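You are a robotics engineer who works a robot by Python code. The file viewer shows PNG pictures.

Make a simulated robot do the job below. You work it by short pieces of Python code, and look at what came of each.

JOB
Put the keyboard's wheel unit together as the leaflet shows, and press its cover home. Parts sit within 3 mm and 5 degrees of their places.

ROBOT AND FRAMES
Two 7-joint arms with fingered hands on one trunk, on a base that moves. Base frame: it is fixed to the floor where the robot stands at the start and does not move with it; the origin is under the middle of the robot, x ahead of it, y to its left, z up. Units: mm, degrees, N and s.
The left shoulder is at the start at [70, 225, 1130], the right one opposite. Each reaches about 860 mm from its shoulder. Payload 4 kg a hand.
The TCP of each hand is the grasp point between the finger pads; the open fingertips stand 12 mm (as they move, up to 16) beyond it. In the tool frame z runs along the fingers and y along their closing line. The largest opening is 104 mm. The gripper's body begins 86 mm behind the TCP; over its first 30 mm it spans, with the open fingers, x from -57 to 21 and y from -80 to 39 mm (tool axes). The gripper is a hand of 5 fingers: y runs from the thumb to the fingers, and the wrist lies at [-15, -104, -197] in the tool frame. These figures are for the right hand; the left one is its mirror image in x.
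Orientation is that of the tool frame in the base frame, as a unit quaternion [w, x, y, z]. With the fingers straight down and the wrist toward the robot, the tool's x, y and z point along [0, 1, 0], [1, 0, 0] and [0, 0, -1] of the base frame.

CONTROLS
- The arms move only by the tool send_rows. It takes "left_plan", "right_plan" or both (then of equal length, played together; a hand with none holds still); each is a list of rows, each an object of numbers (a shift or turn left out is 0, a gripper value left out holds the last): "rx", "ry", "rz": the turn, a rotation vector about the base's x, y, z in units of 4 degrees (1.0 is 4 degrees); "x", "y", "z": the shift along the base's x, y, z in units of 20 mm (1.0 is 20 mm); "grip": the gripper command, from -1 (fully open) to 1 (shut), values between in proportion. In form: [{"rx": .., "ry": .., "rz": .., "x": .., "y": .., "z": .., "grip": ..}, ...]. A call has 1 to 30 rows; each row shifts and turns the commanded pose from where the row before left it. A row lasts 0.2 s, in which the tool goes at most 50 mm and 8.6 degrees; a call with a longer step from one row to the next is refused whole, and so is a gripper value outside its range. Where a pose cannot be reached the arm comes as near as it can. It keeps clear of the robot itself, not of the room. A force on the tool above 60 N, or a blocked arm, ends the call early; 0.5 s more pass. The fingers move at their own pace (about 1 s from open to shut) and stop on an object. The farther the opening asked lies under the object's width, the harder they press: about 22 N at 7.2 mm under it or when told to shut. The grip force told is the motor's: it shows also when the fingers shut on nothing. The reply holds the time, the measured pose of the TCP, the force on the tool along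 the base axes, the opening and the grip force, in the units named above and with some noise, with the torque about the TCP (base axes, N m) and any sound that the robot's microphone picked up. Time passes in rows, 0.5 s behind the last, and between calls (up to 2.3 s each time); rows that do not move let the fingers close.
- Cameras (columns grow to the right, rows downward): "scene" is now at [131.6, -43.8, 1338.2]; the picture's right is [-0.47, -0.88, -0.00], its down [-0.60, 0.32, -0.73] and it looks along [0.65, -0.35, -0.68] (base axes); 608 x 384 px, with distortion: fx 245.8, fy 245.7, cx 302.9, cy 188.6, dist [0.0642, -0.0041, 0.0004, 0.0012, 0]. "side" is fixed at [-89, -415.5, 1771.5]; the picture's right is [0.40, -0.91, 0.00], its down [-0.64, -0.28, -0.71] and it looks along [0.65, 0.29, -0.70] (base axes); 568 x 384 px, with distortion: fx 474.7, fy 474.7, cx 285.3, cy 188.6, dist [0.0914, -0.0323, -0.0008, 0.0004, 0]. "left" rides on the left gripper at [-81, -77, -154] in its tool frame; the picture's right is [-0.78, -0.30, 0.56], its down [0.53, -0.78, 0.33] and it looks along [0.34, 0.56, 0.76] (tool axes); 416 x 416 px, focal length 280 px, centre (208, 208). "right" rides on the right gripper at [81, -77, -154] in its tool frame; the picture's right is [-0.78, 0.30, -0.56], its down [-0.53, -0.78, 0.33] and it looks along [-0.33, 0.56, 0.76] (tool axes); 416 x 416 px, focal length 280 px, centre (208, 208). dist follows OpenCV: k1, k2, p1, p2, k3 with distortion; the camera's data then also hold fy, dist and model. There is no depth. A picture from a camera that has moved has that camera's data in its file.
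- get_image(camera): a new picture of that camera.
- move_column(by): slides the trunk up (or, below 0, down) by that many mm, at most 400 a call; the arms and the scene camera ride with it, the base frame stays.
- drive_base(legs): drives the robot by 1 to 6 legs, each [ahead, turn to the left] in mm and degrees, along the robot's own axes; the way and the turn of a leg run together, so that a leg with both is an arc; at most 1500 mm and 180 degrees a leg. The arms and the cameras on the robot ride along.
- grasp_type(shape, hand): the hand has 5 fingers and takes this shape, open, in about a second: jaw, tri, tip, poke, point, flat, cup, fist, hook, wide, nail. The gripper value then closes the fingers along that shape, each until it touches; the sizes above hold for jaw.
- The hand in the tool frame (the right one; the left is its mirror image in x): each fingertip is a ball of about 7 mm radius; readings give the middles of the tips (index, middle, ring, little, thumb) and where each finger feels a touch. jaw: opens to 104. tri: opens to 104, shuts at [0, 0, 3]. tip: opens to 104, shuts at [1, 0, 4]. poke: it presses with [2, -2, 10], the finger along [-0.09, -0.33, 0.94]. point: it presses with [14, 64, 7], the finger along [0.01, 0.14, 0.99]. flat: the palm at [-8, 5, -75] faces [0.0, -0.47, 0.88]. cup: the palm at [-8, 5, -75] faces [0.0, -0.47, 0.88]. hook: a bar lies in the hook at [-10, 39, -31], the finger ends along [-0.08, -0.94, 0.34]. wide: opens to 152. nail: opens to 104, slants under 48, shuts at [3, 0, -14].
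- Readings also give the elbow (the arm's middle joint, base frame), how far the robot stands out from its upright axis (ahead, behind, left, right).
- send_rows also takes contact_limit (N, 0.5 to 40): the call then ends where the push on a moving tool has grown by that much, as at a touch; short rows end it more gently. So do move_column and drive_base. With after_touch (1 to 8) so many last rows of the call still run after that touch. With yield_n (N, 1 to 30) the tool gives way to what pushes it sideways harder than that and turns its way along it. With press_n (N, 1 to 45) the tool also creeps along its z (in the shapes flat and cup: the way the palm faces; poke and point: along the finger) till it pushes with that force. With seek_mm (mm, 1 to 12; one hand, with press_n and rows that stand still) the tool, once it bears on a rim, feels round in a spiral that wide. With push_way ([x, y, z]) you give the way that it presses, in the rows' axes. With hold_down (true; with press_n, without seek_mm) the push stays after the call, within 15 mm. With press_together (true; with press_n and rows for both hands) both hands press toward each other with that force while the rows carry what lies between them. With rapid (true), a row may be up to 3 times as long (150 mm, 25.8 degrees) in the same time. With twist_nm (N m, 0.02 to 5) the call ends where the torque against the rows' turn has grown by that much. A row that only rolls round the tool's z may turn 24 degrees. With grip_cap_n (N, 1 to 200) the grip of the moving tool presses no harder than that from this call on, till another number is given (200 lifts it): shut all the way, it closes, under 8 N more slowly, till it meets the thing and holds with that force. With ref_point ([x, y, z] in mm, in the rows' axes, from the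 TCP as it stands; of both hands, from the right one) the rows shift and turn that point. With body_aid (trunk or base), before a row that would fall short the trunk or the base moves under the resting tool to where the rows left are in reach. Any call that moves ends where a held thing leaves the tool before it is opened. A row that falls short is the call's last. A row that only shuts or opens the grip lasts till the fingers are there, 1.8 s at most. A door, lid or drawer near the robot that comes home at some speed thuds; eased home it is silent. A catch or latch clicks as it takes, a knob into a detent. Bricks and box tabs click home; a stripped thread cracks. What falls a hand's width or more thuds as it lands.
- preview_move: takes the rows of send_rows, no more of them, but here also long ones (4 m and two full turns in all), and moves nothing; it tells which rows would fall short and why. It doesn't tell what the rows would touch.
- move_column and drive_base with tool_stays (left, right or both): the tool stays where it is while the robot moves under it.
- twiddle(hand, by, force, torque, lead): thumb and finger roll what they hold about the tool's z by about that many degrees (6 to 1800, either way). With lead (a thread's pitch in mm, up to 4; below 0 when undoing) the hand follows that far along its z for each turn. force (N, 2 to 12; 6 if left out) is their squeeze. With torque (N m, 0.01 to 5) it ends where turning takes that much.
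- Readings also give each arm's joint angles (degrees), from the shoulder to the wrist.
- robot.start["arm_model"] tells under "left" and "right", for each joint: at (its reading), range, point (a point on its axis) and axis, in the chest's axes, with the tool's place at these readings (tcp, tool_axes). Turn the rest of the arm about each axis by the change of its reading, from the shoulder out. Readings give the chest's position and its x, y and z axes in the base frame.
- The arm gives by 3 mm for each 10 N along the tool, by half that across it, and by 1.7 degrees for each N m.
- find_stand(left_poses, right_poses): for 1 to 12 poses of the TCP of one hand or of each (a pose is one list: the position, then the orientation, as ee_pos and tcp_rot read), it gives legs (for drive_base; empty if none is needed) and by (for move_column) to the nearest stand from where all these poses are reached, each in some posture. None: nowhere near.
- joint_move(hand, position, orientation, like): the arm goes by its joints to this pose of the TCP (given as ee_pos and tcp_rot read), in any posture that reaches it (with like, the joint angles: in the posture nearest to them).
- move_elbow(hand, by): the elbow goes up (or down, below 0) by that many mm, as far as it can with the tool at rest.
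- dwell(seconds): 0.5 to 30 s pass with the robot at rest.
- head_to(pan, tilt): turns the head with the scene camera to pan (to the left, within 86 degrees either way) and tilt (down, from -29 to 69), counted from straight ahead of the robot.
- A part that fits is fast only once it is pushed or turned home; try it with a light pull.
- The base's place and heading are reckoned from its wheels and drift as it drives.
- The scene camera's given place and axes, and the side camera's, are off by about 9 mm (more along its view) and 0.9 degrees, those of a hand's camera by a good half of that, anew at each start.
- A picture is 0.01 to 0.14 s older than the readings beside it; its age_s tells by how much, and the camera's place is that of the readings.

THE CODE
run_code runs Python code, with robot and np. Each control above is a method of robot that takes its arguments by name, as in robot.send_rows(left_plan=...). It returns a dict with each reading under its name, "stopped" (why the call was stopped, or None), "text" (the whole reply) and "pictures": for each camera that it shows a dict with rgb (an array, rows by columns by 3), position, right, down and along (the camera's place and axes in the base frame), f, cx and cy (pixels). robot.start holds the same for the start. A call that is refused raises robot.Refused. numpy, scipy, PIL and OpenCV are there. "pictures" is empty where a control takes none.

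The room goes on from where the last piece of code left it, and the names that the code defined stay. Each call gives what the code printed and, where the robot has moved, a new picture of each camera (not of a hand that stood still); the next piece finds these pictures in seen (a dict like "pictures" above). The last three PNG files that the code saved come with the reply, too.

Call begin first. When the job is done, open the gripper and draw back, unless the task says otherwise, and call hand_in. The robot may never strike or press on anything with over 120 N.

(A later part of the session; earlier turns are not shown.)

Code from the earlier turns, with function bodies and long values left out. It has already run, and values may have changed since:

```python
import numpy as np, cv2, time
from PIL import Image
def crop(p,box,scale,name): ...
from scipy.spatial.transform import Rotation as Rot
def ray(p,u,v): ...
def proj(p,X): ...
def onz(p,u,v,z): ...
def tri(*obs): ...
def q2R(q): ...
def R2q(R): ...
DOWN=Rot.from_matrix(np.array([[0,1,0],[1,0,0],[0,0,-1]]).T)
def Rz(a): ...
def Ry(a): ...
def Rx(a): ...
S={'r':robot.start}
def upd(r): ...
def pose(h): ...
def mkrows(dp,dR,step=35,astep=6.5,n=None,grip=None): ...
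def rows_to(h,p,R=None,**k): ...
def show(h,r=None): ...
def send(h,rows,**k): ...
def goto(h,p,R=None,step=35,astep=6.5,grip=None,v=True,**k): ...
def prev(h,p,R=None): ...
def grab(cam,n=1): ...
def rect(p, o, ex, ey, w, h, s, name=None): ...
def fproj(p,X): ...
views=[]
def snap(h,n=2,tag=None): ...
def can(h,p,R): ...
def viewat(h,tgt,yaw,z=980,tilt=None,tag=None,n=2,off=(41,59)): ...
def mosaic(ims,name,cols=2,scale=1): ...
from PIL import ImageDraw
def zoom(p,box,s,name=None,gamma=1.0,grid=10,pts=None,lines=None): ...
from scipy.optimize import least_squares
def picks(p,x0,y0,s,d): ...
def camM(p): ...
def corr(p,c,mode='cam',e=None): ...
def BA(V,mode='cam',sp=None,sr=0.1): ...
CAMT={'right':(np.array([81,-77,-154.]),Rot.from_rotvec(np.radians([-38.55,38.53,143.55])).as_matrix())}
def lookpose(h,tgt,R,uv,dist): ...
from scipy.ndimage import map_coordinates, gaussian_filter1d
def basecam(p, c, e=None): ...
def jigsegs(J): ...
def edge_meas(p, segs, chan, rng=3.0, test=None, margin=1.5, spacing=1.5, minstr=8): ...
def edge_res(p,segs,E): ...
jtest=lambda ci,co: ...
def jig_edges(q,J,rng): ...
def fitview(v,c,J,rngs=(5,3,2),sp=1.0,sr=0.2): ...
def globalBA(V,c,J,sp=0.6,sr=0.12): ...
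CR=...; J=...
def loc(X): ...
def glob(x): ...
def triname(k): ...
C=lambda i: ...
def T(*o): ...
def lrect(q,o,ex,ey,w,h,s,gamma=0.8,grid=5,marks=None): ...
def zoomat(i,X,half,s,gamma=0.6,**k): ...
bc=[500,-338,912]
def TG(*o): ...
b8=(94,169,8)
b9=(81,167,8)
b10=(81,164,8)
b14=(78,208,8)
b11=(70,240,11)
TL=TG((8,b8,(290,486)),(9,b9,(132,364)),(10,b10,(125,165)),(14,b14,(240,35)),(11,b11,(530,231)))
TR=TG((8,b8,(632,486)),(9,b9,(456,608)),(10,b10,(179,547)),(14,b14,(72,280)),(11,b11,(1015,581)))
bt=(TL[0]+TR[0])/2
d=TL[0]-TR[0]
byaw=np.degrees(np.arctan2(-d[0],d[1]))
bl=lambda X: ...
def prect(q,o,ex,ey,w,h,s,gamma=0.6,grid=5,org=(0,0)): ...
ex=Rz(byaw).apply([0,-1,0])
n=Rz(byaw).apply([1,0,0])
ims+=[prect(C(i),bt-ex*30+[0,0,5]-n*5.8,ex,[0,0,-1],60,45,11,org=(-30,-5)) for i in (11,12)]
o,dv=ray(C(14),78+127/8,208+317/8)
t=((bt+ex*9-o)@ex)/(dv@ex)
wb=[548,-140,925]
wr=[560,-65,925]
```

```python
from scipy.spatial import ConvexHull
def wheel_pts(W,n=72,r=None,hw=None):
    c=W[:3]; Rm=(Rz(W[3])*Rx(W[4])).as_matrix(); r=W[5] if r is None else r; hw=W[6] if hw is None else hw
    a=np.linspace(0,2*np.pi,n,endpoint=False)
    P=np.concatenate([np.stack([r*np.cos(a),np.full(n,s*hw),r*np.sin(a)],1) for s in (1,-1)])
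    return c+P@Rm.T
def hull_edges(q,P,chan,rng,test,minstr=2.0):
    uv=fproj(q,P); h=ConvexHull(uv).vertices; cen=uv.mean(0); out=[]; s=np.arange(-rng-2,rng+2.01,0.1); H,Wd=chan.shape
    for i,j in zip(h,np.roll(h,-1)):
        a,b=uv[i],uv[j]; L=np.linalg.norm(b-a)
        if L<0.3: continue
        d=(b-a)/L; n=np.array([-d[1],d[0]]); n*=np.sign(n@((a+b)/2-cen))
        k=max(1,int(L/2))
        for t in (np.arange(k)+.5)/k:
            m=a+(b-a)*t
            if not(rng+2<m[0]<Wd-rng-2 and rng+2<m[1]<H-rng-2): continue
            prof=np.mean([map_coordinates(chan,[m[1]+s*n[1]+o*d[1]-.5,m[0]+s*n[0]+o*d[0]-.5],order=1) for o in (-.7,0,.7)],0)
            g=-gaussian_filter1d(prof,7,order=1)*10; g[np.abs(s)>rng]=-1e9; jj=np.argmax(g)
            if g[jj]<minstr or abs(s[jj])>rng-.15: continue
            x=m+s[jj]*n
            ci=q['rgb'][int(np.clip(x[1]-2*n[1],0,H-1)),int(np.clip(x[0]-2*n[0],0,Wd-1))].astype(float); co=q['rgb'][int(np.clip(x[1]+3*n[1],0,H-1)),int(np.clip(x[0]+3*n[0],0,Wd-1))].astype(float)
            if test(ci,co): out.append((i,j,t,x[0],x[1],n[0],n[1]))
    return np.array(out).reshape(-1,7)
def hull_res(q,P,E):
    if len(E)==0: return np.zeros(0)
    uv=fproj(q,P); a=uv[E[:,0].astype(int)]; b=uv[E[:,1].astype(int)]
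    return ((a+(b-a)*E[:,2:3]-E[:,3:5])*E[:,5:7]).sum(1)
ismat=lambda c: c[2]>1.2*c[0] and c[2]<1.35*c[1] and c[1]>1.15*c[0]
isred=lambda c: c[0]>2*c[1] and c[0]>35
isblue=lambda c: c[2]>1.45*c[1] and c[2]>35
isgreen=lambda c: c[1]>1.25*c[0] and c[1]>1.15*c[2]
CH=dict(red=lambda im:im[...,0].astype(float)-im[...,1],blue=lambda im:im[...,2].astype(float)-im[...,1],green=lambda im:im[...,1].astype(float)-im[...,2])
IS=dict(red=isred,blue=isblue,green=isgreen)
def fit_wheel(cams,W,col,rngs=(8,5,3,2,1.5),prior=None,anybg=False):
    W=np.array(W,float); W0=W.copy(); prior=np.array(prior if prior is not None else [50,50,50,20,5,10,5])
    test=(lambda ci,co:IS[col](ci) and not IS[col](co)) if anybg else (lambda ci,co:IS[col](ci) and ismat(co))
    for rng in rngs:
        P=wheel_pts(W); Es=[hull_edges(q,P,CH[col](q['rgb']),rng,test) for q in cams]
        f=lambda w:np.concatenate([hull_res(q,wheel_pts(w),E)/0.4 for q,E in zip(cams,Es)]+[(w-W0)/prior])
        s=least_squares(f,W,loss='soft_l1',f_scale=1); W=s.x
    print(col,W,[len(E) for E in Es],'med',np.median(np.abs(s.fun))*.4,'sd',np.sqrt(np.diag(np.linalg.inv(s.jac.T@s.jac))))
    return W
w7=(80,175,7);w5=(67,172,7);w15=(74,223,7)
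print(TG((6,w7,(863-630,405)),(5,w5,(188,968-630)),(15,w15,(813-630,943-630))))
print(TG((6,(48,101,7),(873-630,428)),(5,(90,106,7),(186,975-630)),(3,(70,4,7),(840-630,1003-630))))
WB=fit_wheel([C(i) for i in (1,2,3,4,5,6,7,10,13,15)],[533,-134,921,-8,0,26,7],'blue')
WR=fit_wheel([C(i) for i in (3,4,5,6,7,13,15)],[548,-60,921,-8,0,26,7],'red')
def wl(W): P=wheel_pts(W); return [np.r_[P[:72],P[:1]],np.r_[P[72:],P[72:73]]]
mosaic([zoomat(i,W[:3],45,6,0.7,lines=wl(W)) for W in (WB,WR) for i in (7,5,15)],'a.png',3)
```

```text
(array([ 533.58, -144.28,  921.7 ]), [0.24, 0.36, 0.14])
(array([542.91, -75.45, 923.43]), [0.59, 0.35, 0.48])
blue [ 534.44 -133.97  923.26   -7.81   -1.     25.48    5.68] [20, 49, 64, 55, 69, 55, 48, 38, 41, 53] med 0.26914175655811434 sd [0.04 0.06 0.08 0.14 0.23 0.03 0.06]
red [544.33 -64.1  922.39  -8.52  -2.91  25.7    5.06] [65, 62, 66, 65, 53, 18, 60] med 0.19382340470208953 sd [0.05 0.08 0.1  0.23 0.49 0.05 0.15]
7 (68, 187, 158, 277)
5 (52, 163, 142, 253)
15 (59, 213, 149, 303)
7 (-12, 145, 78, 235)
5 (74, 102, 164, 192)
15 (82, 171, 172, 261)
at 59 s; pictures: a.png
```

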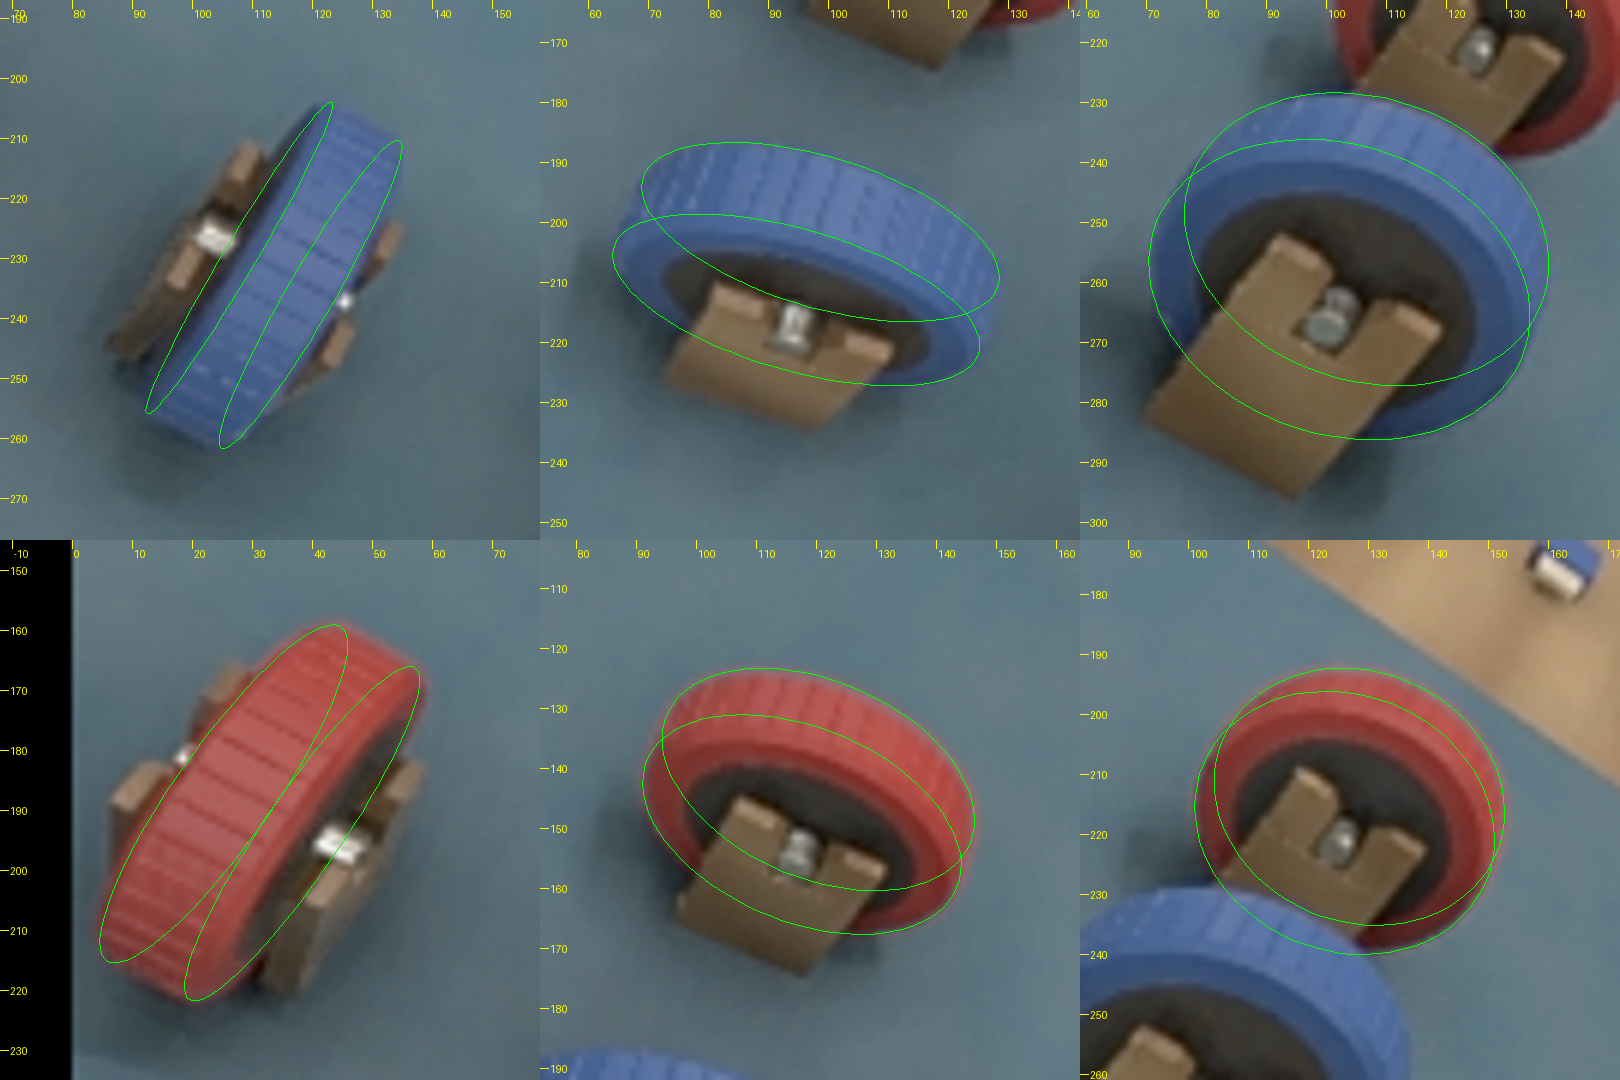

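```python
def wheel_pts(W,n=72):
    c=W[:3]; Rm=(Rz(W[3])*Rx(W[4])).as_matrix(); r=W[5]; hw=W[6]; b=BEV
    a=np.linspace(0,2*np.pi,n,endpoint=False)
    P=np.concatenate([np.stack([rr*np.cos(a),np.full(n,s*h),rr*np.sin(a)],1) for rr,h in ((r,hw-b),(r-b,hw)) for s in (1,-1)])
    return c+P@Rm.T
for BEV in (0.01,1.0,2.0):
    WB=fit_wheel([C(i) for i in (1,2,3,4,5,6,7,10,13,15)],[534.4,-134,923,-8,0,25.5,6.5],'blue',prior=[50,50,50,20,.3,10,5])
    WR=fit_wheel([C(i) for i in (3,4,5,6,7,13,15)],[544.3,-64,923,-8,0,25.5,6.5],'red',prior=[50,50,50,20,.3,10,5])
ims=[lrect(C(i),[-20,-26.6,940],[1,0,0],[0,0,-1],75,48,9,0.7) for i in (13,10)]
ims+=[lrect(C(i),[25,35,921.5],[0,-1,0],[-1,0,0],75,48,9,0.7) for i in (1,4)]
ims+=[lrect(C(i),[25,35,896.3],[0,-1,0],[-1,0,0],75,48,9,0.7) for i in (2,12)]
mosaic(ims,'a.png',2)
o=np.array([534.44,-133.97,923.26]);ex=Rz(-7.9).apply([1,0,0]);n=Rz(-7.9).apply([0,-1,0])
ims=[prect(C(i),o-ex*32+[0,0,32]+n*d,ex,[0,0,-1],64,66,8,org=(-32,-32)) for i in (15,13) for d in (6.5,11)]
ims+=[prect(C(i),o-ex*32-n*32,ex,n,64,66,8,org=(-32,-32)) for i in (7,1)]
mosaic(ims,'b.png',3)
```

```text
blue [ 534.44 -133.96  923.26   -7.77   -0.63   25.47    5.75] [24, 49, 64, 56, 69, 55, 49, 38, 41, 54] med 0.28238379717310885 sd [0.04 0.06 0.09 0.14 0.22 0.03 0.06]
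red [544.34 -64.09 922.39  -8.43  -2.26  25.67   5.25] [66, 62, 68, 65, 54, 17, 60] med 0.19925291811796395 sd [0.05 0.08 0.1  0.23 0.48 0.05 0.14]
blue [ 534.47 -133.9   923.14   -7.9    -0.53   25.58    6.39] [28, 50, 67, 54, 72, 58, 49, 39, 42, 53] med 0.19473679376829178 sd [0.04 0.06 0.08 0.12 0.2  0.03 0.05]
red [544.3  -64.13 922.52  -7.96  -1.32  25.7    6.23] [66, 63, 70, 67, 57, 17, 60] med 0.19717545811736625 sd [0.04 0.06 0.09 0.21 0.42 0.04 0.12]
blue [ 534.47 -133.99  923.15   -8.2    -1.46   25.74    6.75] [29, 47, 65, 54, 69, 56, 43, 38, 40, 53] med 0.1597493859351193 sd [0.03 0.05 0.07 0.11 0.22 0.03 0.05]
red [544.27 -64.19 922.65  -7.76  -0.83  25.79   6.97] [67, 63, 69, 66, 54, 18, 60] med 0.18924391048385747 sd [0.04 0.06 0.08 0.2  0.41 0.04 0.1 ]
at 59 s; pictures: a.png, b.png
```

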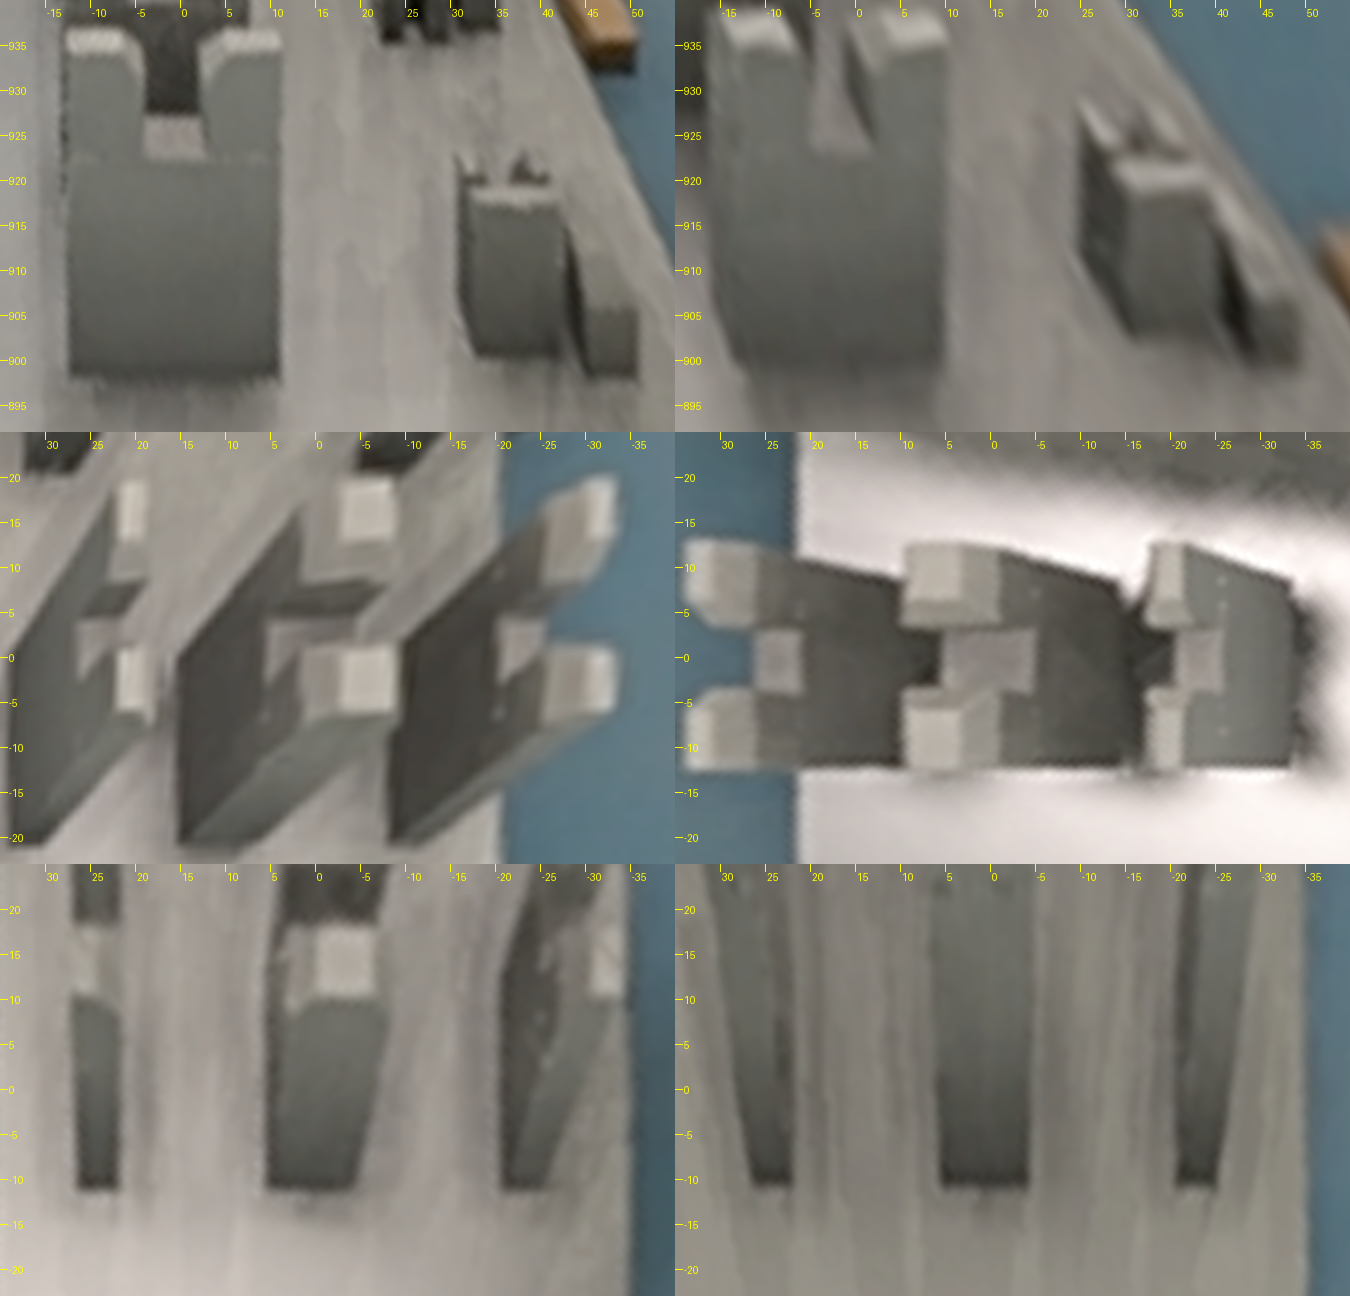

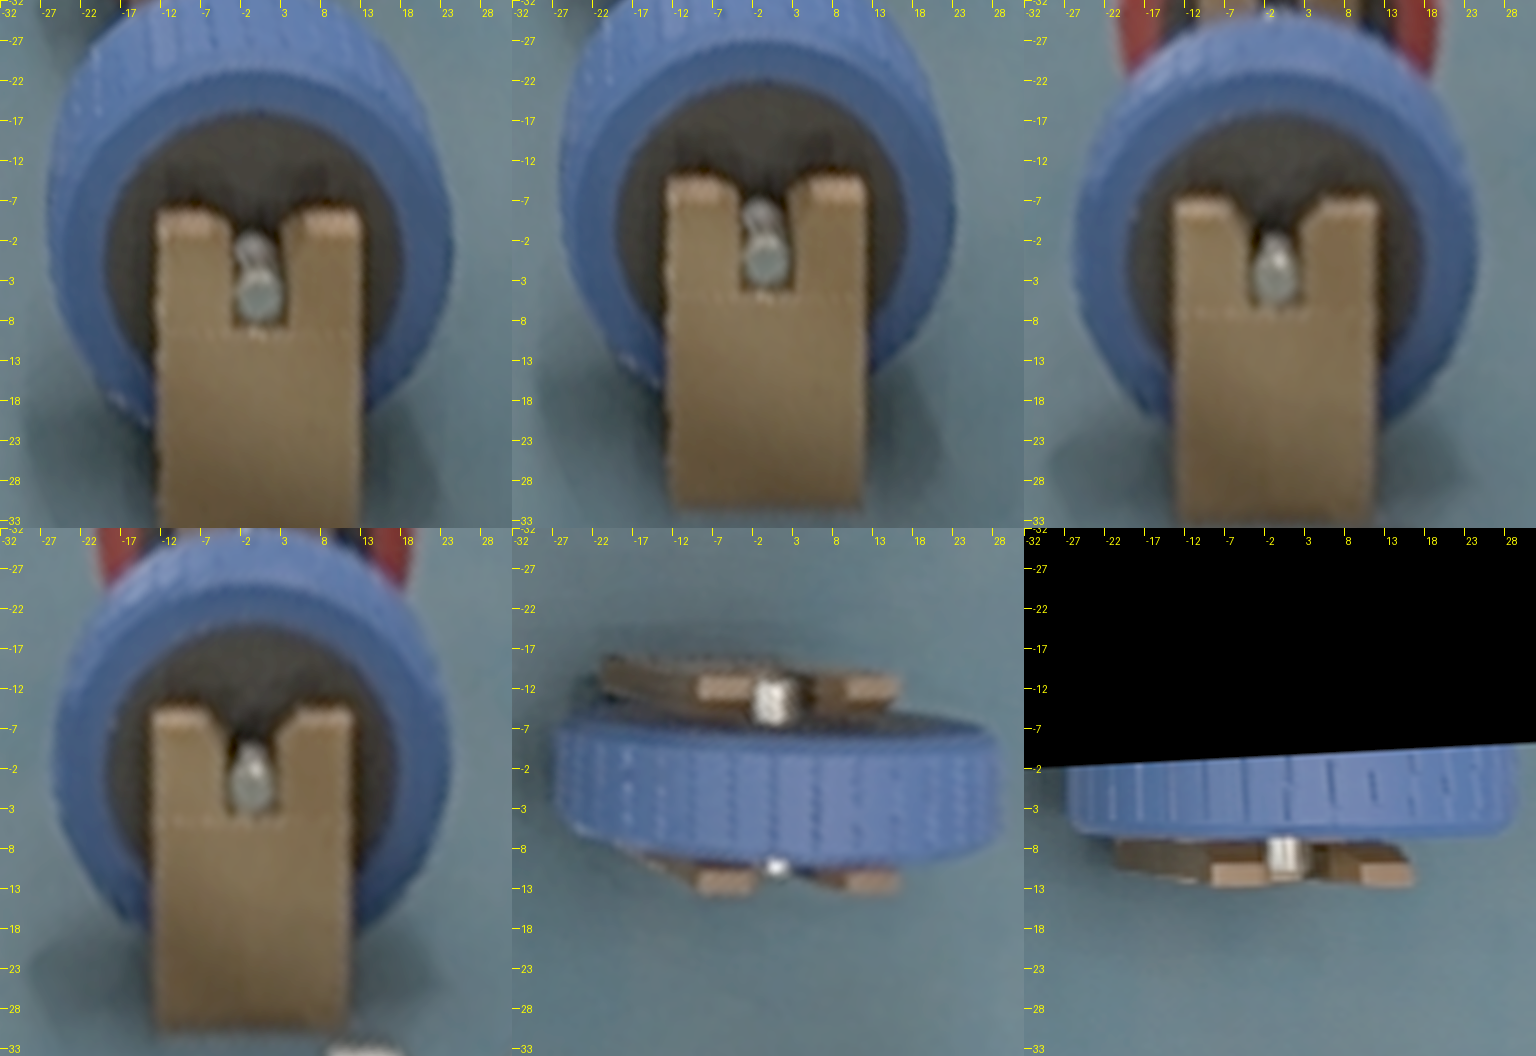

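```python
BEV=1.8
goto('right',pose('right')[0]+[0,0,30])
Rb=Rz(byaw)*DOWN
if can('right',[bt[0],bt[1],1010],Rb): goto('right',[bt[0],bt[1],1010],Rb)
print(S['r']['right_joint angles'],S['r']['right_elbow'])
upd(robot.grasp_type(shape='fist',hand='left'))
RL=Rz(-85)*Ry(-32)*DOWN
pL=lookpose('left',glob([38,0,925]),RL,(300,270),330); print(pL, pL+RL.apply(CAMT['left'][0]))
print(can('left',pL+[0,60,60],RL))
```

```text
right t 59.6 pos [ 575.7 -173.1 1026.2] rot(vs down) [ 22.12 -24.45  83.25] F [0.3, 0.0, 1.2] T [-0.04, 0.05, 0.0] w 8.4 gf 0.1 stop None
NOT OK right hand would fall short: row 13 (row 13: joint 5, 7 at its end (1 is at the shoulder); short by 10.0 mm and 6.0 degrees; another posture of the arm reaches the last pose; with body_aid the robot looks for a place from which the rows are in reach)
[93.7, 47.0, -120.1, 73.3, -0.6, 56.1, 73.7] [307.5, -453.1, 1275.7]
[ 589.34 -150.77 1052.89] [ 495.85  -11.48 1142.68]
True
at 61 s; pictures: scene, right, left, side
```

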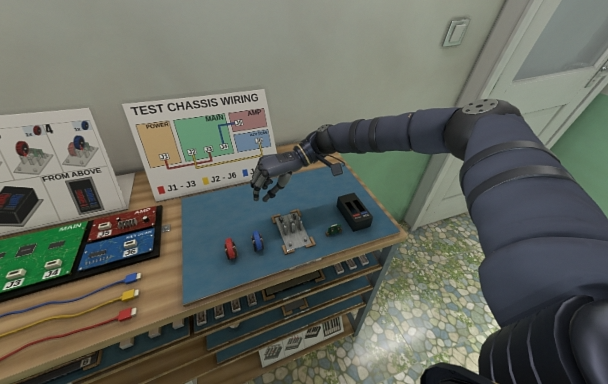

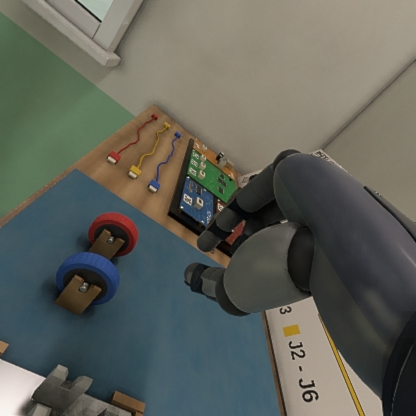

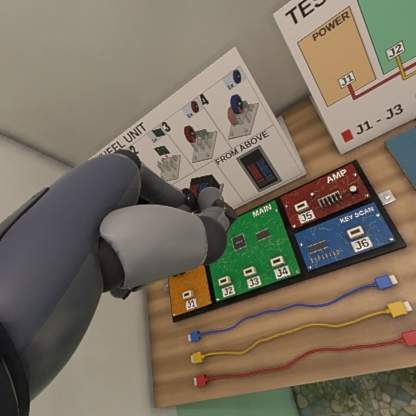

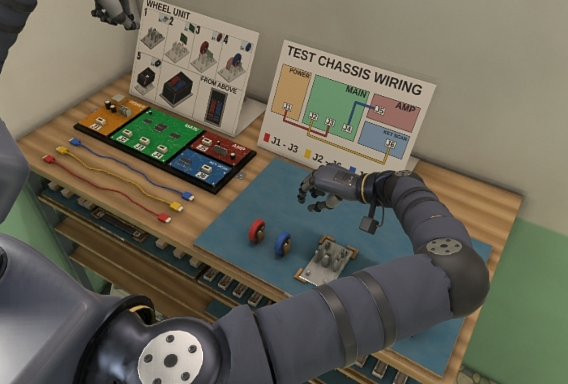

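```python
goto('right',[540,-300,1150],Rz(70)*Ry(-20)*DOWN)
r=upd(robot.joint_move(hand='right',position=[475,-342,1130],orientation=R2q(Rb),like=[0,70,30,115,60,-70,45]))
show('right'); print(S['r']['right_joint angles'],S['r']['right_elbow'])
for p in ([475,-342,925],[578,-245,925],[544,-64,925]): print(can('right',p,Rb),can('right',p,Rz(-8)*Ry(-25)*DOWN))
```

```text
right t 63.1 pos [ 542.5 -300.4 1155.4] rot(vs down) [ 12.31 -17.69  69.1 ] F [0.2, 1.1, 0.1] T [0.02, 0.05, -0.02] w 8.4 gf 0.0 stop None
right t 66.9 pos [ 476.2 -341.  1129.3] rot(vs down) [ 0.08 -0.24 -7.7 ] F [-0.3, -0.3, -0.2] T [-0.02, -0.03, 0.0] w 8.4 gf 0.1 stop None
[36.6, 65.7, -15.4, 126.2, 57.9, -95.4, 44.9] [166.4, -524.3, 1170.6]
True True
True True
True True
at 67 s; pictures: scene, right, side
```

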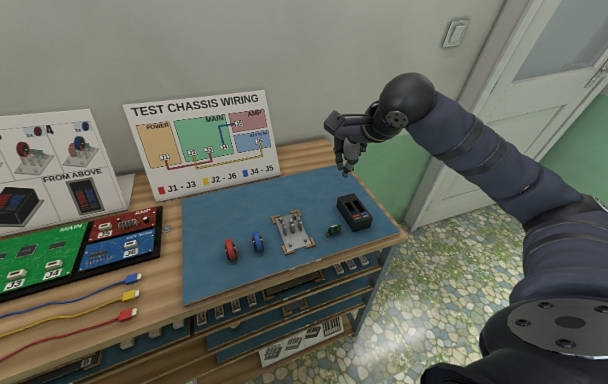

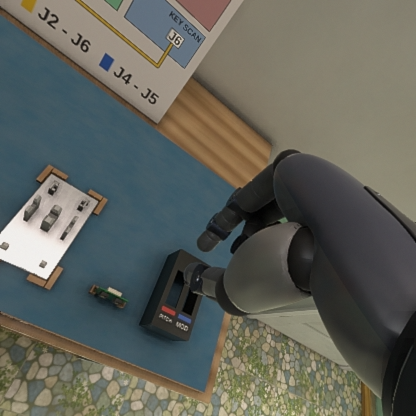

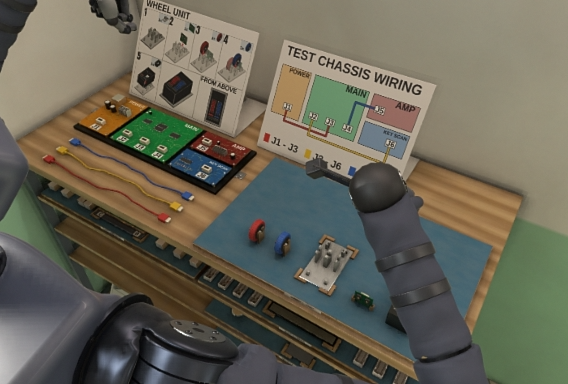

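```python
RL=Rz(-92)*Ry(-35)*DOWN; pL=np.array([666,-95,1000.])
if can('left',pL+[0,60,100],RL):
    goto('left',pL+[0,60,100],RL)
    if can('left',pL,RL): goto('left',pL,RL)
print(S['r']['left_joint angles'],S['r']['left_elbow'])
g=glob([38.6,0.3,975])
goto('right',g+[0,-40,40],Rb); goto('right',g,Rb)
lv0=snap('left',3,'L0'); views.pop(); lviews=[lv0]
rv=snap('right',2,'over')
zoom(lv0,(0,0,416,416),3,'a.png',0.7,grid=20);
```

```text
left t 70.5 pos [ 665.1  -36.3 1101.4] rot(vs down) [-28.13 -27.21 -88.87] F [0.5, 0.1, -0.8] T [0.03, 0.0, -0.01] w 0.0 gf 0.1 stop None
NOT OK left hand would fall short: row 3 (row 3: the arm is stretched; short by 30.0 mm and 0.0 degrees; the last pose is in reach with the trunk moved by -50.0 mm; with body_aid the robot looks for a place from which the rows are in reach)
[69.5, 2.7, -31.4, 33.5, 100.8, -80.8, -78.1] [384.3, 229.2, 1174.5]
right t 72.0 pos [ 578.1 -286.8 1014.3] rot(vs down) [-0.24  0.24 -8.19] F [-0.2, 0.7, 0.3] T [0.05, 0.0, 0.01] w 8.4 gf 0.0 stop None
right t 72.9 pos [ 578.  -242.7  977.9] rot(vs down) [ 0.24  0.08 -8.28] F [0.4, 0.1, 0.4] T [-0.04, -0.04, 0.02] w 8.4 gf 0.1 stop None
at 74 s; pictures: scene, right, left, side, a.png
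```

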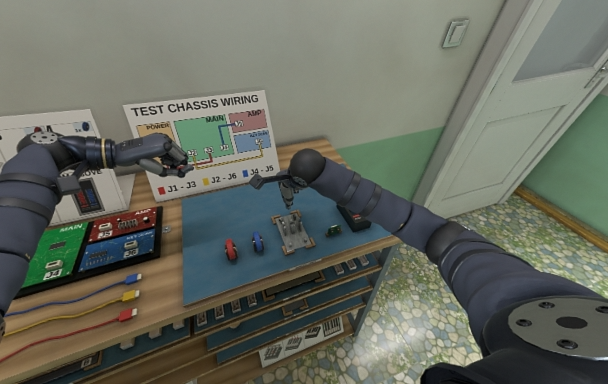

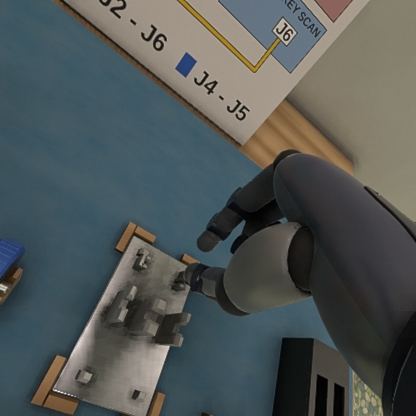

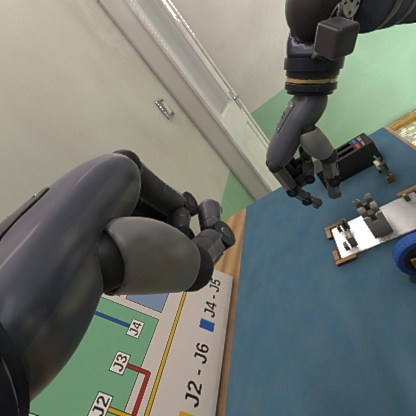

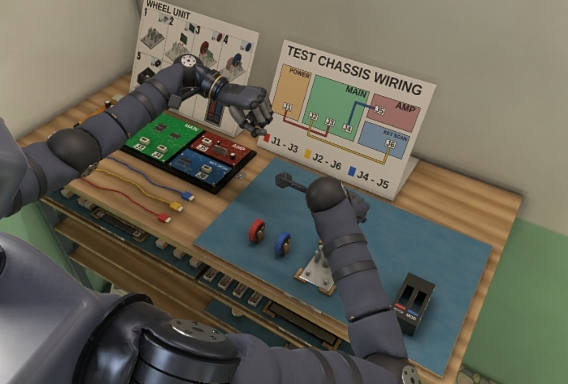

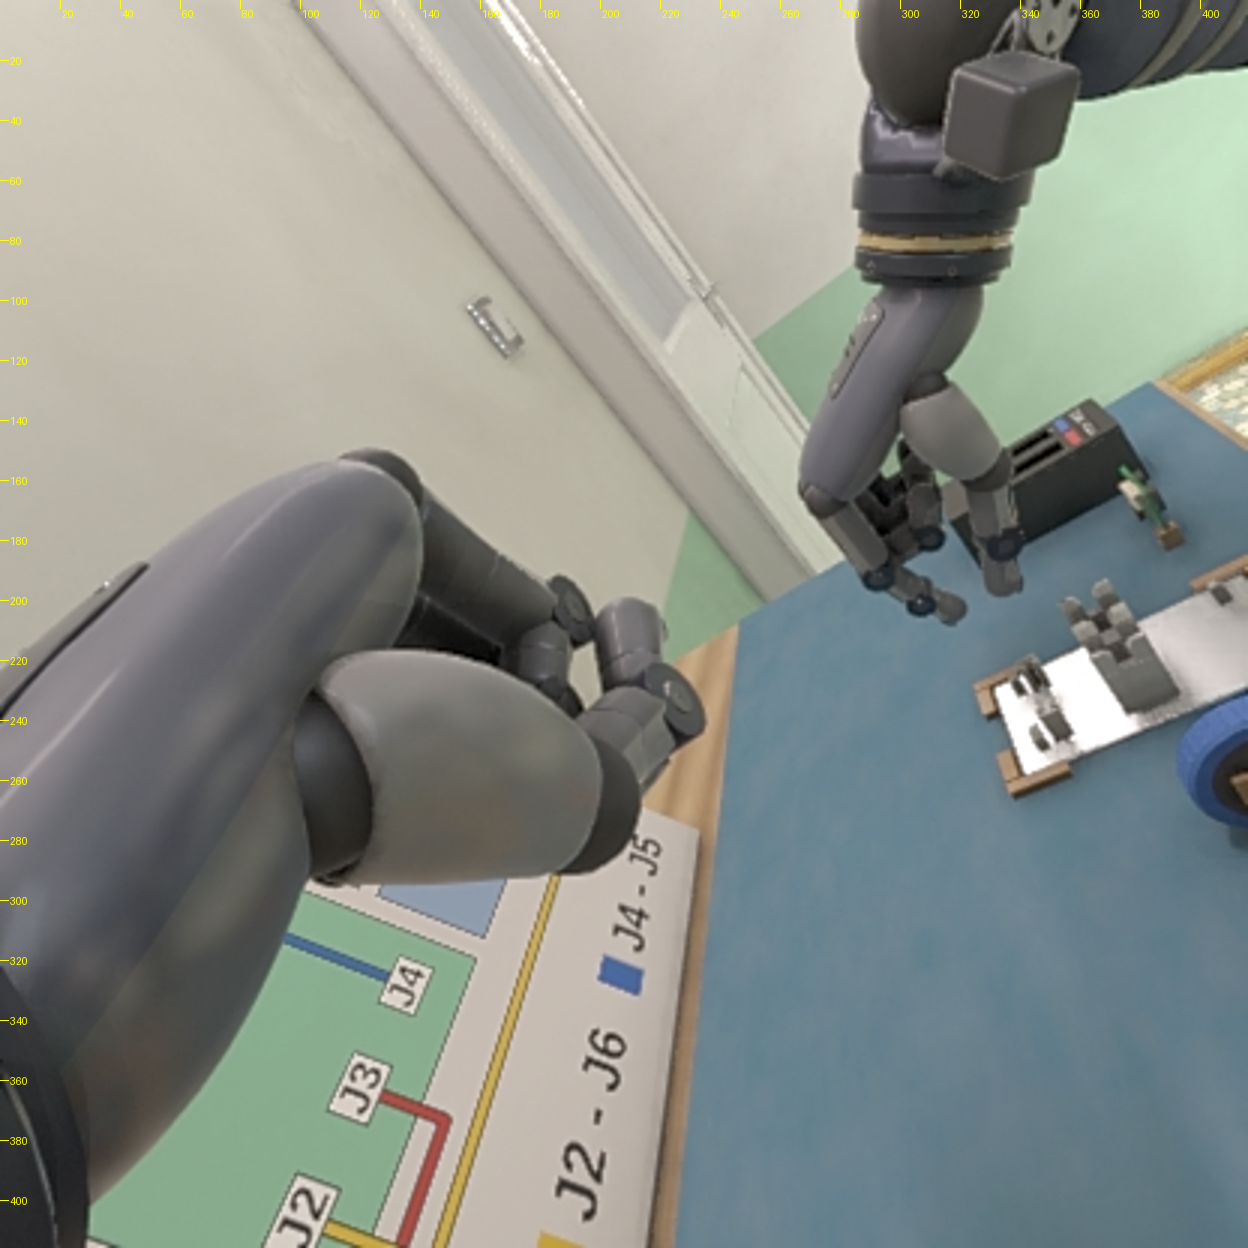

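```python
RL=Rz(-103)*Ry(-35)*DOWN; pL=np.array([615,-85,1020.])
if can('left',pL,RL): goto('left',pL,RL)
print(S['r']['left_joint angles'],S['r']['left_elbow'])
CL=np.zeros(6)
def lsnap(tag=None,n=2):
    v=snap('left',n,tag); views.pop(); lviews.append(v)
    v['e'],v['E']=fitview(v,CL,J,rngs=(7,4,2,1.5),sp=4,sr=.4); v['cam']=basecam(v,CL,v['e']); return v
ims=[]
for g in (0.72,0.5,0.0,-0.25):
    send('right',[dict(grip=g)]); send('right',[{},{}])
    v=lsnap('prof'); p,R=pose('right'); tips=np.array(S['r']['right_fingertips'])
    print(g,S['r']['right_width'],tips[[0,4]].tolist(),len(v['E']),v['e'])
    im=prect(v['cam'],p+R.apply([0,-70,-100]),R.apply([0,1,0]),R.apply([0,0,1]),150,120,4.5,grid=10,org=(-70,-100))
    im=Image.fromarray(im); d=ImageDraw.Draw(im)
    for t in tips[[0,4]]: X,Y=(t[1]+70)*4.5,(t[2]+100)*4.5; d.ellipse([X-31,Y-31,X+31,Y+31],outline=(255,0,255))
    ims.append(np.array(im))
mosaic(ims,'a.png',2)
```

```text
left t 75.1 pos [ 612.9  -86.3 1017.9] rot(vs down) [-31.29 -25.26 -99.73] F [-0.1, -0.5, -0.6] T [0.0, -0.02, 0.0] w 0.0 gf 0.0 stop None
[66.0, -3.5, -38.0, 25.2, 105.2, -84.0, -91.7] [378.5, 191.7, 1154.5]
0.72 13.4 [[0.8, 14.8, 4.2], [0.0, -15.9, 2.9]] 78 [2.93 2.06 1.55 0.36 0.15 0.45]
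0.5 23.8 [[0.2, 20.0, 4.7], [0.5, -21.3, 3.3]] 81 [2.97 1.91 1.55 0.38 0.16 0.43]
0.0 50.5 [[-0.1, 33.0, 3.8], [0.1, -33.7, 3.2]] 80 [2.75 2.03 1.62 0.38 0.13 0.48]
-0.25 65.8 [[-0.3, 39.0, 3.7], [0.1, -39.7, 2.4]] 81 [2.9  1.87 1.47 0.37 0.15 0.45]
at 82 s; pictures: scene, right, left, side, a.png
```

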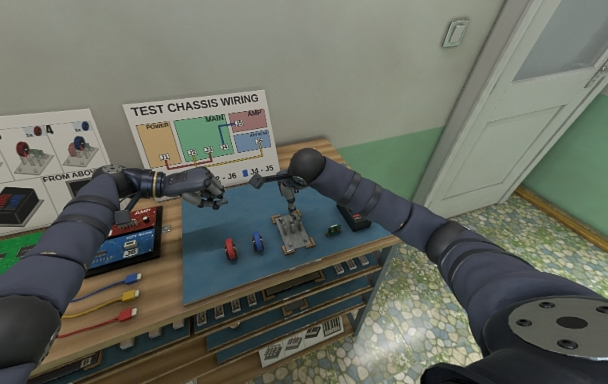

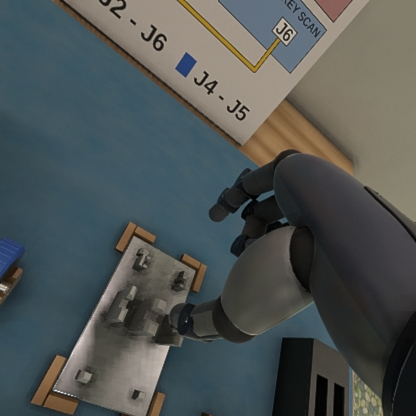

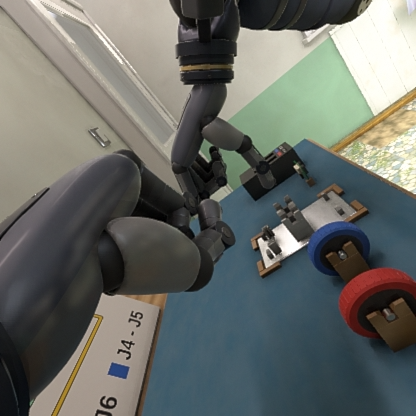

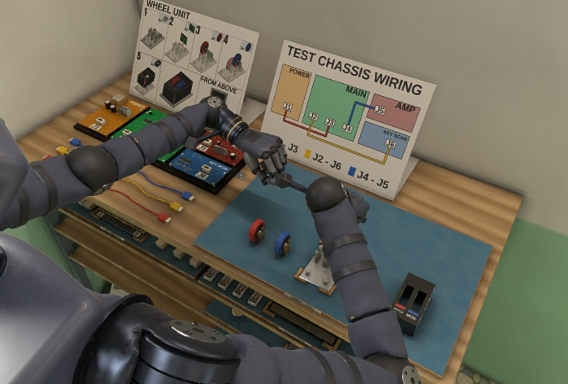

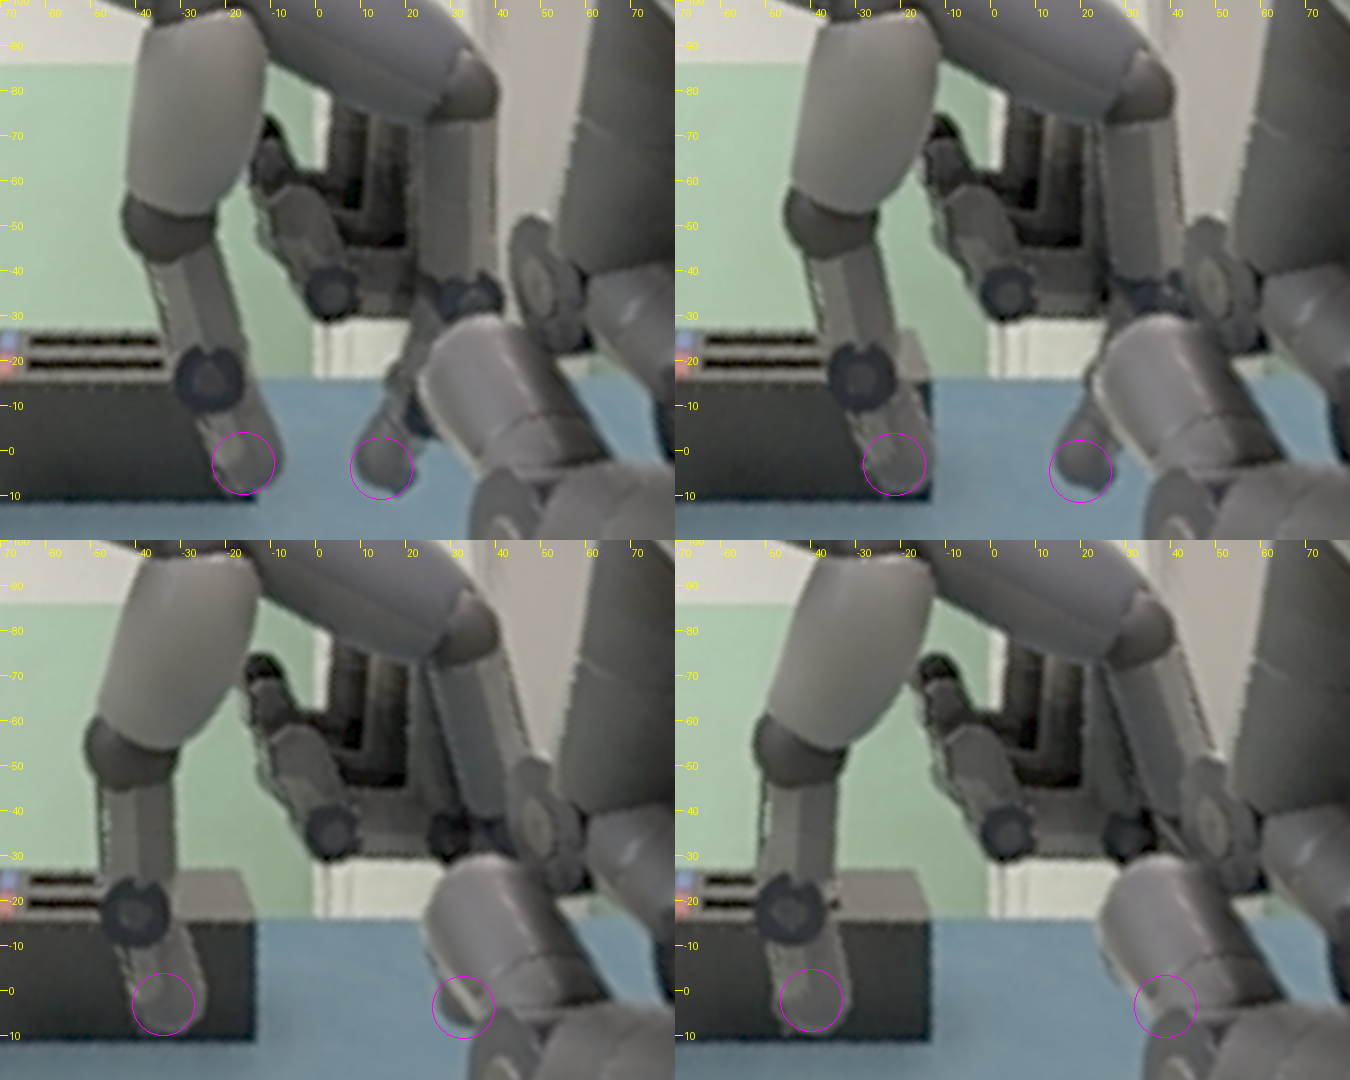

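```python
def rsnap(tag=None,n=1,v=True):
    q=snap('right',n,tag)
    q['e'],q['E']=fitview(q,CR,J,rngs=(4,2,1.5),sp=0.8,sr=.15); q['cam']=basecam(q,CR,q['e'])
    if v: print(len(views)-1,tag,'n',len(q['E']),'true',q['cam']['tcp_true'],'rot',np.degrees((q['cam']['R_true']*DOWN.inv()).as_rotvec()),'e',q['e'])
    return q['cam']
def rel(h,dp,dR=None,step=35,astep=6.5,n=None,grip=None,v=True,**k):
    r=send(h,mkrows(dp,dR,step,astep,n,grip),**k)
    if v: show(h)
    return r
def servo(p,R,tol=0.35,it=4,tag='servo'):
    for i in range(it):
        q=rsnap(tag); dp=np.array(p)-q['tcp_true']; dR=R*q['R_true'].inv()
        if np.linalg.norm(dp)<tol and np.degrees(dR.magnitude())<0.25: break
        if i==it-1: break
        rel('right',dp,dR,step=10,v=False)
    print('left over',dp,np.degrees(dR.as_rotvec()))
    return q
send('right',[dict(grip=0.48)])
bg=bt+Rz(byaw).apply([0.7,0,-4.6])
goto('right',[560,-280,1000],Rb)
goto('right',bg+[0,0,60],Rb)
goto('right',bg+[0,0,22],Rb,step=15)
q=servo(bg+[0,0,22],Rb)
def board_model(B):
    # B: top centre xyz, yaw, pitch, roll
    Rm=(Rz(B[3])*Ry(B[4])*Rx(B[5])); f=lambda a:B[:3]+Rm.apply(a)
    return f
def board_lines(B):
    f=board_model(B); L=[]
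    L.append(f([[-.8,19.8,0],[-.8,-19.8,0],[-.8,-19.8,-35],[-.8,19.8,-35],[-.8,19.8,0],[.8,19.8,0],[.8,-19.8,0]]))
    L.append(f([[.8,19.8,0],[.8,19.8,-35]]))
    for s in (1,-1): L.append(f([[-5.5,s*4.7,-4.3],[-5.5,s*14.4,-4.3],[-5.5,s*14.4,-17],[-5.5,s*4.7,-17],[-5.5,s*4.7,-4.3]]))
    L.append(f([[.8,9,-3.9],[6.3,9,-3.9],[6.3,-9,-3.9],[.8,-9,-3.9]]))
    return L
B0=np.r_[bt,byaw,0,0]
mosaic([zoomat(q,bt,60,6,lines=board_lines(B0)),zoomat(q,bt,60,6)],'a.png')
print(S['r']['right_width'],S['r']['right_fingertips'])
```

```text
right t 84.1 pos [ 561.2 -281.6  999.1] rot(vs down) [-0.41 -0.24 -7.7 ] F [-0.2, -0.2, -1.3] T [-0.01, -0.01, 0.01] w 24.4 gf 0.1 stop None
right t 85.3 pos [ 474.8 -341.8  984.7] rot(vs down) [ 0.32 -0.16 -7.7 ] F [-0.6, 0.3, 0.0] T [0.02, 0.0, 0.0] w 24.4 gf 0.0 stop None
right t 86.4 pos [ 476.  -340.9  945.6] rot(vs down) [-0.08  0.24 -8.28] F [-0.2, -0.2, 0.7] T [0.01, 0.04, -0.01] w 24.4 gf 0.1 stop None
17 servo n 150 true [ 475.39 -341.4   945.18] rot [-0.12  0.34 -8.29] e [-0.61 -0.2  -0.12 -0.04  0.1  -0.02]
18 servo n 152 true [ 476.42 -342.63  946.36] rot [ 0.09 -0.27 -8.27] e [ 0.02 -0.73  0.46  0.   -0.03 -0.09]
19 servo n 151 true [ 475.35 -342.39  946.08] rot [ 0.33  0.19 -7.8 ] e [ 0.35 -0.69  0.68  0.01  0.03  0.06]
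20 servo n 152 true [ 475.23 -343.61  946.62] rot [-0.36 -0.08 -7.79] e [ 0.33 -1.01  0.32 -0.03  0.09  0.07]
left over [ 0.22  1.04 -0.58] [ 0.36  0.05 -0.2 ]
 (128, 202, 248, 322)
 (128, 202, 248, 322)
24.4 [[0.5, 19.8, 3.8], [-8.3, -3.1, -47.5], [-23.9, -6.9, -56.1], [-36.9, -7.6, -62.1], [0.6, -20.7, 2.6]]
at 90 s; pictures: scene, right, side, a.png
```

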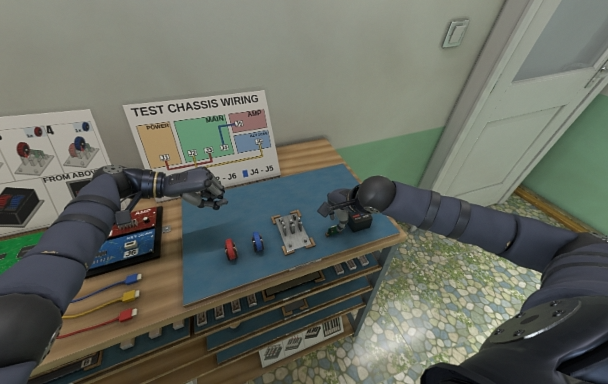

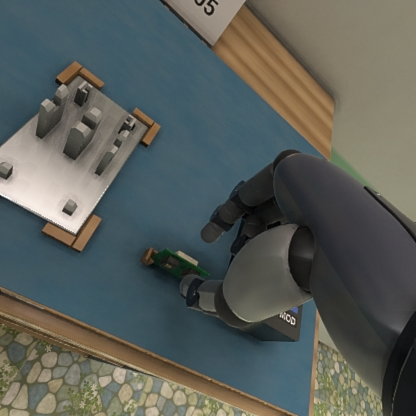

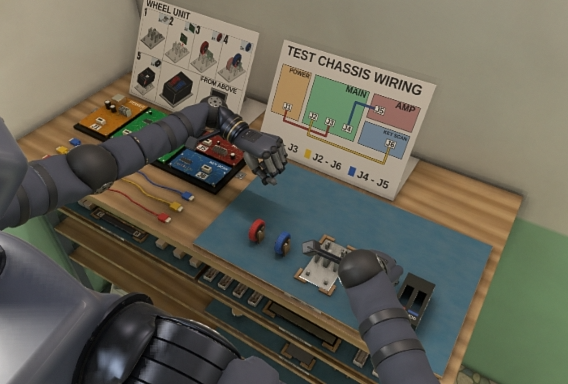

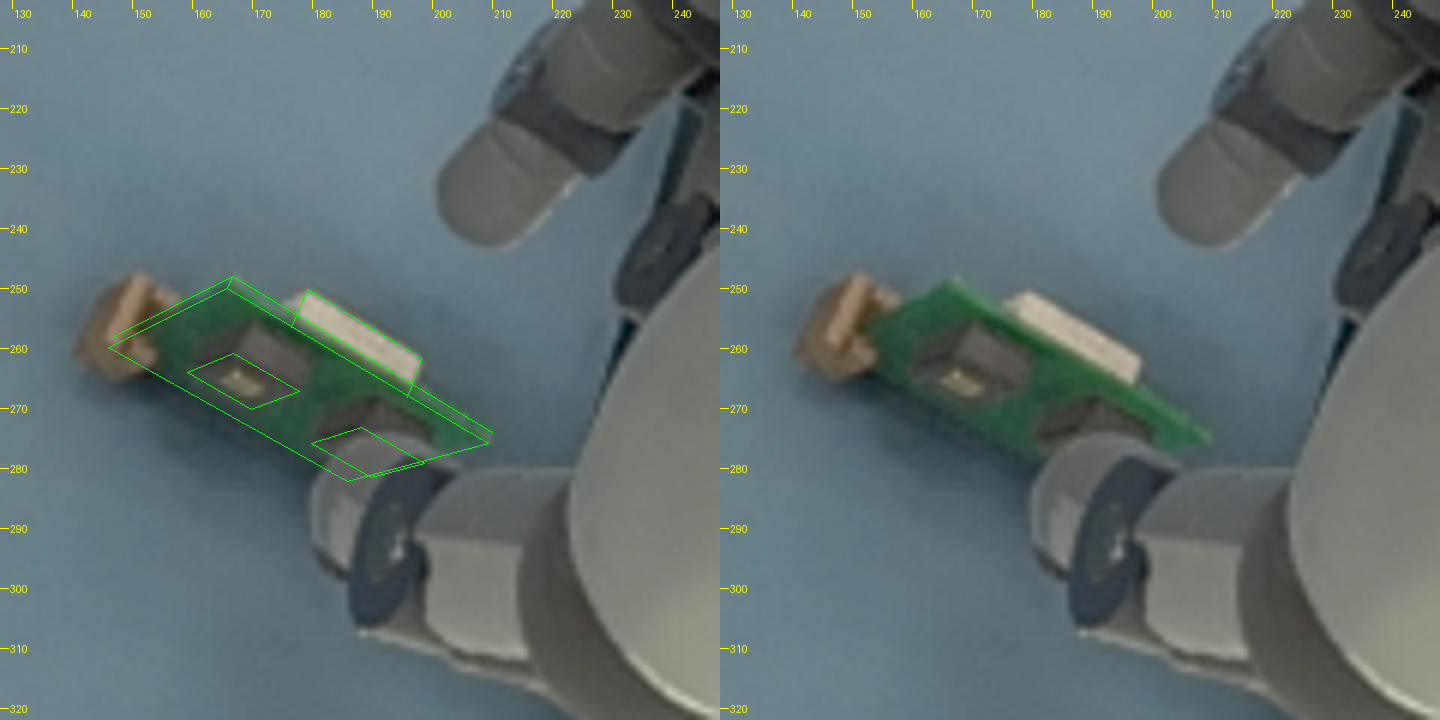

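```python
def servo(p,R=None,tol=0.4,it=4,tag='servo',rtol=0.6,gain=0.8):
    for i in range(it):
        q=rsnap(tag); dp=np.array(p)-q['tcp_true']; dR=R*q['R_true'].inv()
        ang=np.degrees(dR.magnitude())
        if np.linalg.norm(dp)<tol and ang<rtol: break
        if i==it-1: break
        rel('right',dp*gain,Rot.from_rotvec(dR.as_rotvec()*0.5) if ang>=rtol else None,step=10,v=False)
    print('left over',dp,np.degrees(dR.as_rotvec()))
    return q
q=servo(bg+[0,0,22],Rb,tol=0.25,it=5)
```

```text
21 servo n 152 true [ 475.24 -343.62  946.65] rot [-0.36 -0.07 -7.79] e [ 0.34 -1.02  0.35 -0.03  0.1   0.07]
22 servo n 150 true [ 475.11 -342.54  946.26] rot [-0.34 -0.08 -7.78] e [-1.19  0.26 -0.24 -0.01  0.08  0.09]
23 servo n 152 true [ 475.44 -342.9   945.67] rot [-0.34 -0.09 -7.79] e [ 0.84  0.4   0.07 -0.01  0.07  0.08]
24 servo n 150 true [ 476.09 -342.25  945.22] rot [-0.29 -0.11 -7.79] e [0.39 0.25 0.92 0.03 0.05 0.08]
25 servo n 150 true [ 475.34 -341.84  946.14] rot [-0.34 -0.09 -7.79] e [-1.46  0.36  0.24 -0.01  0.08  0.07]
left over [ 0.11 -0.74 -0.11] [ 0.34  0.06 -0.19]
at 94 s; pictures: scene, side
```

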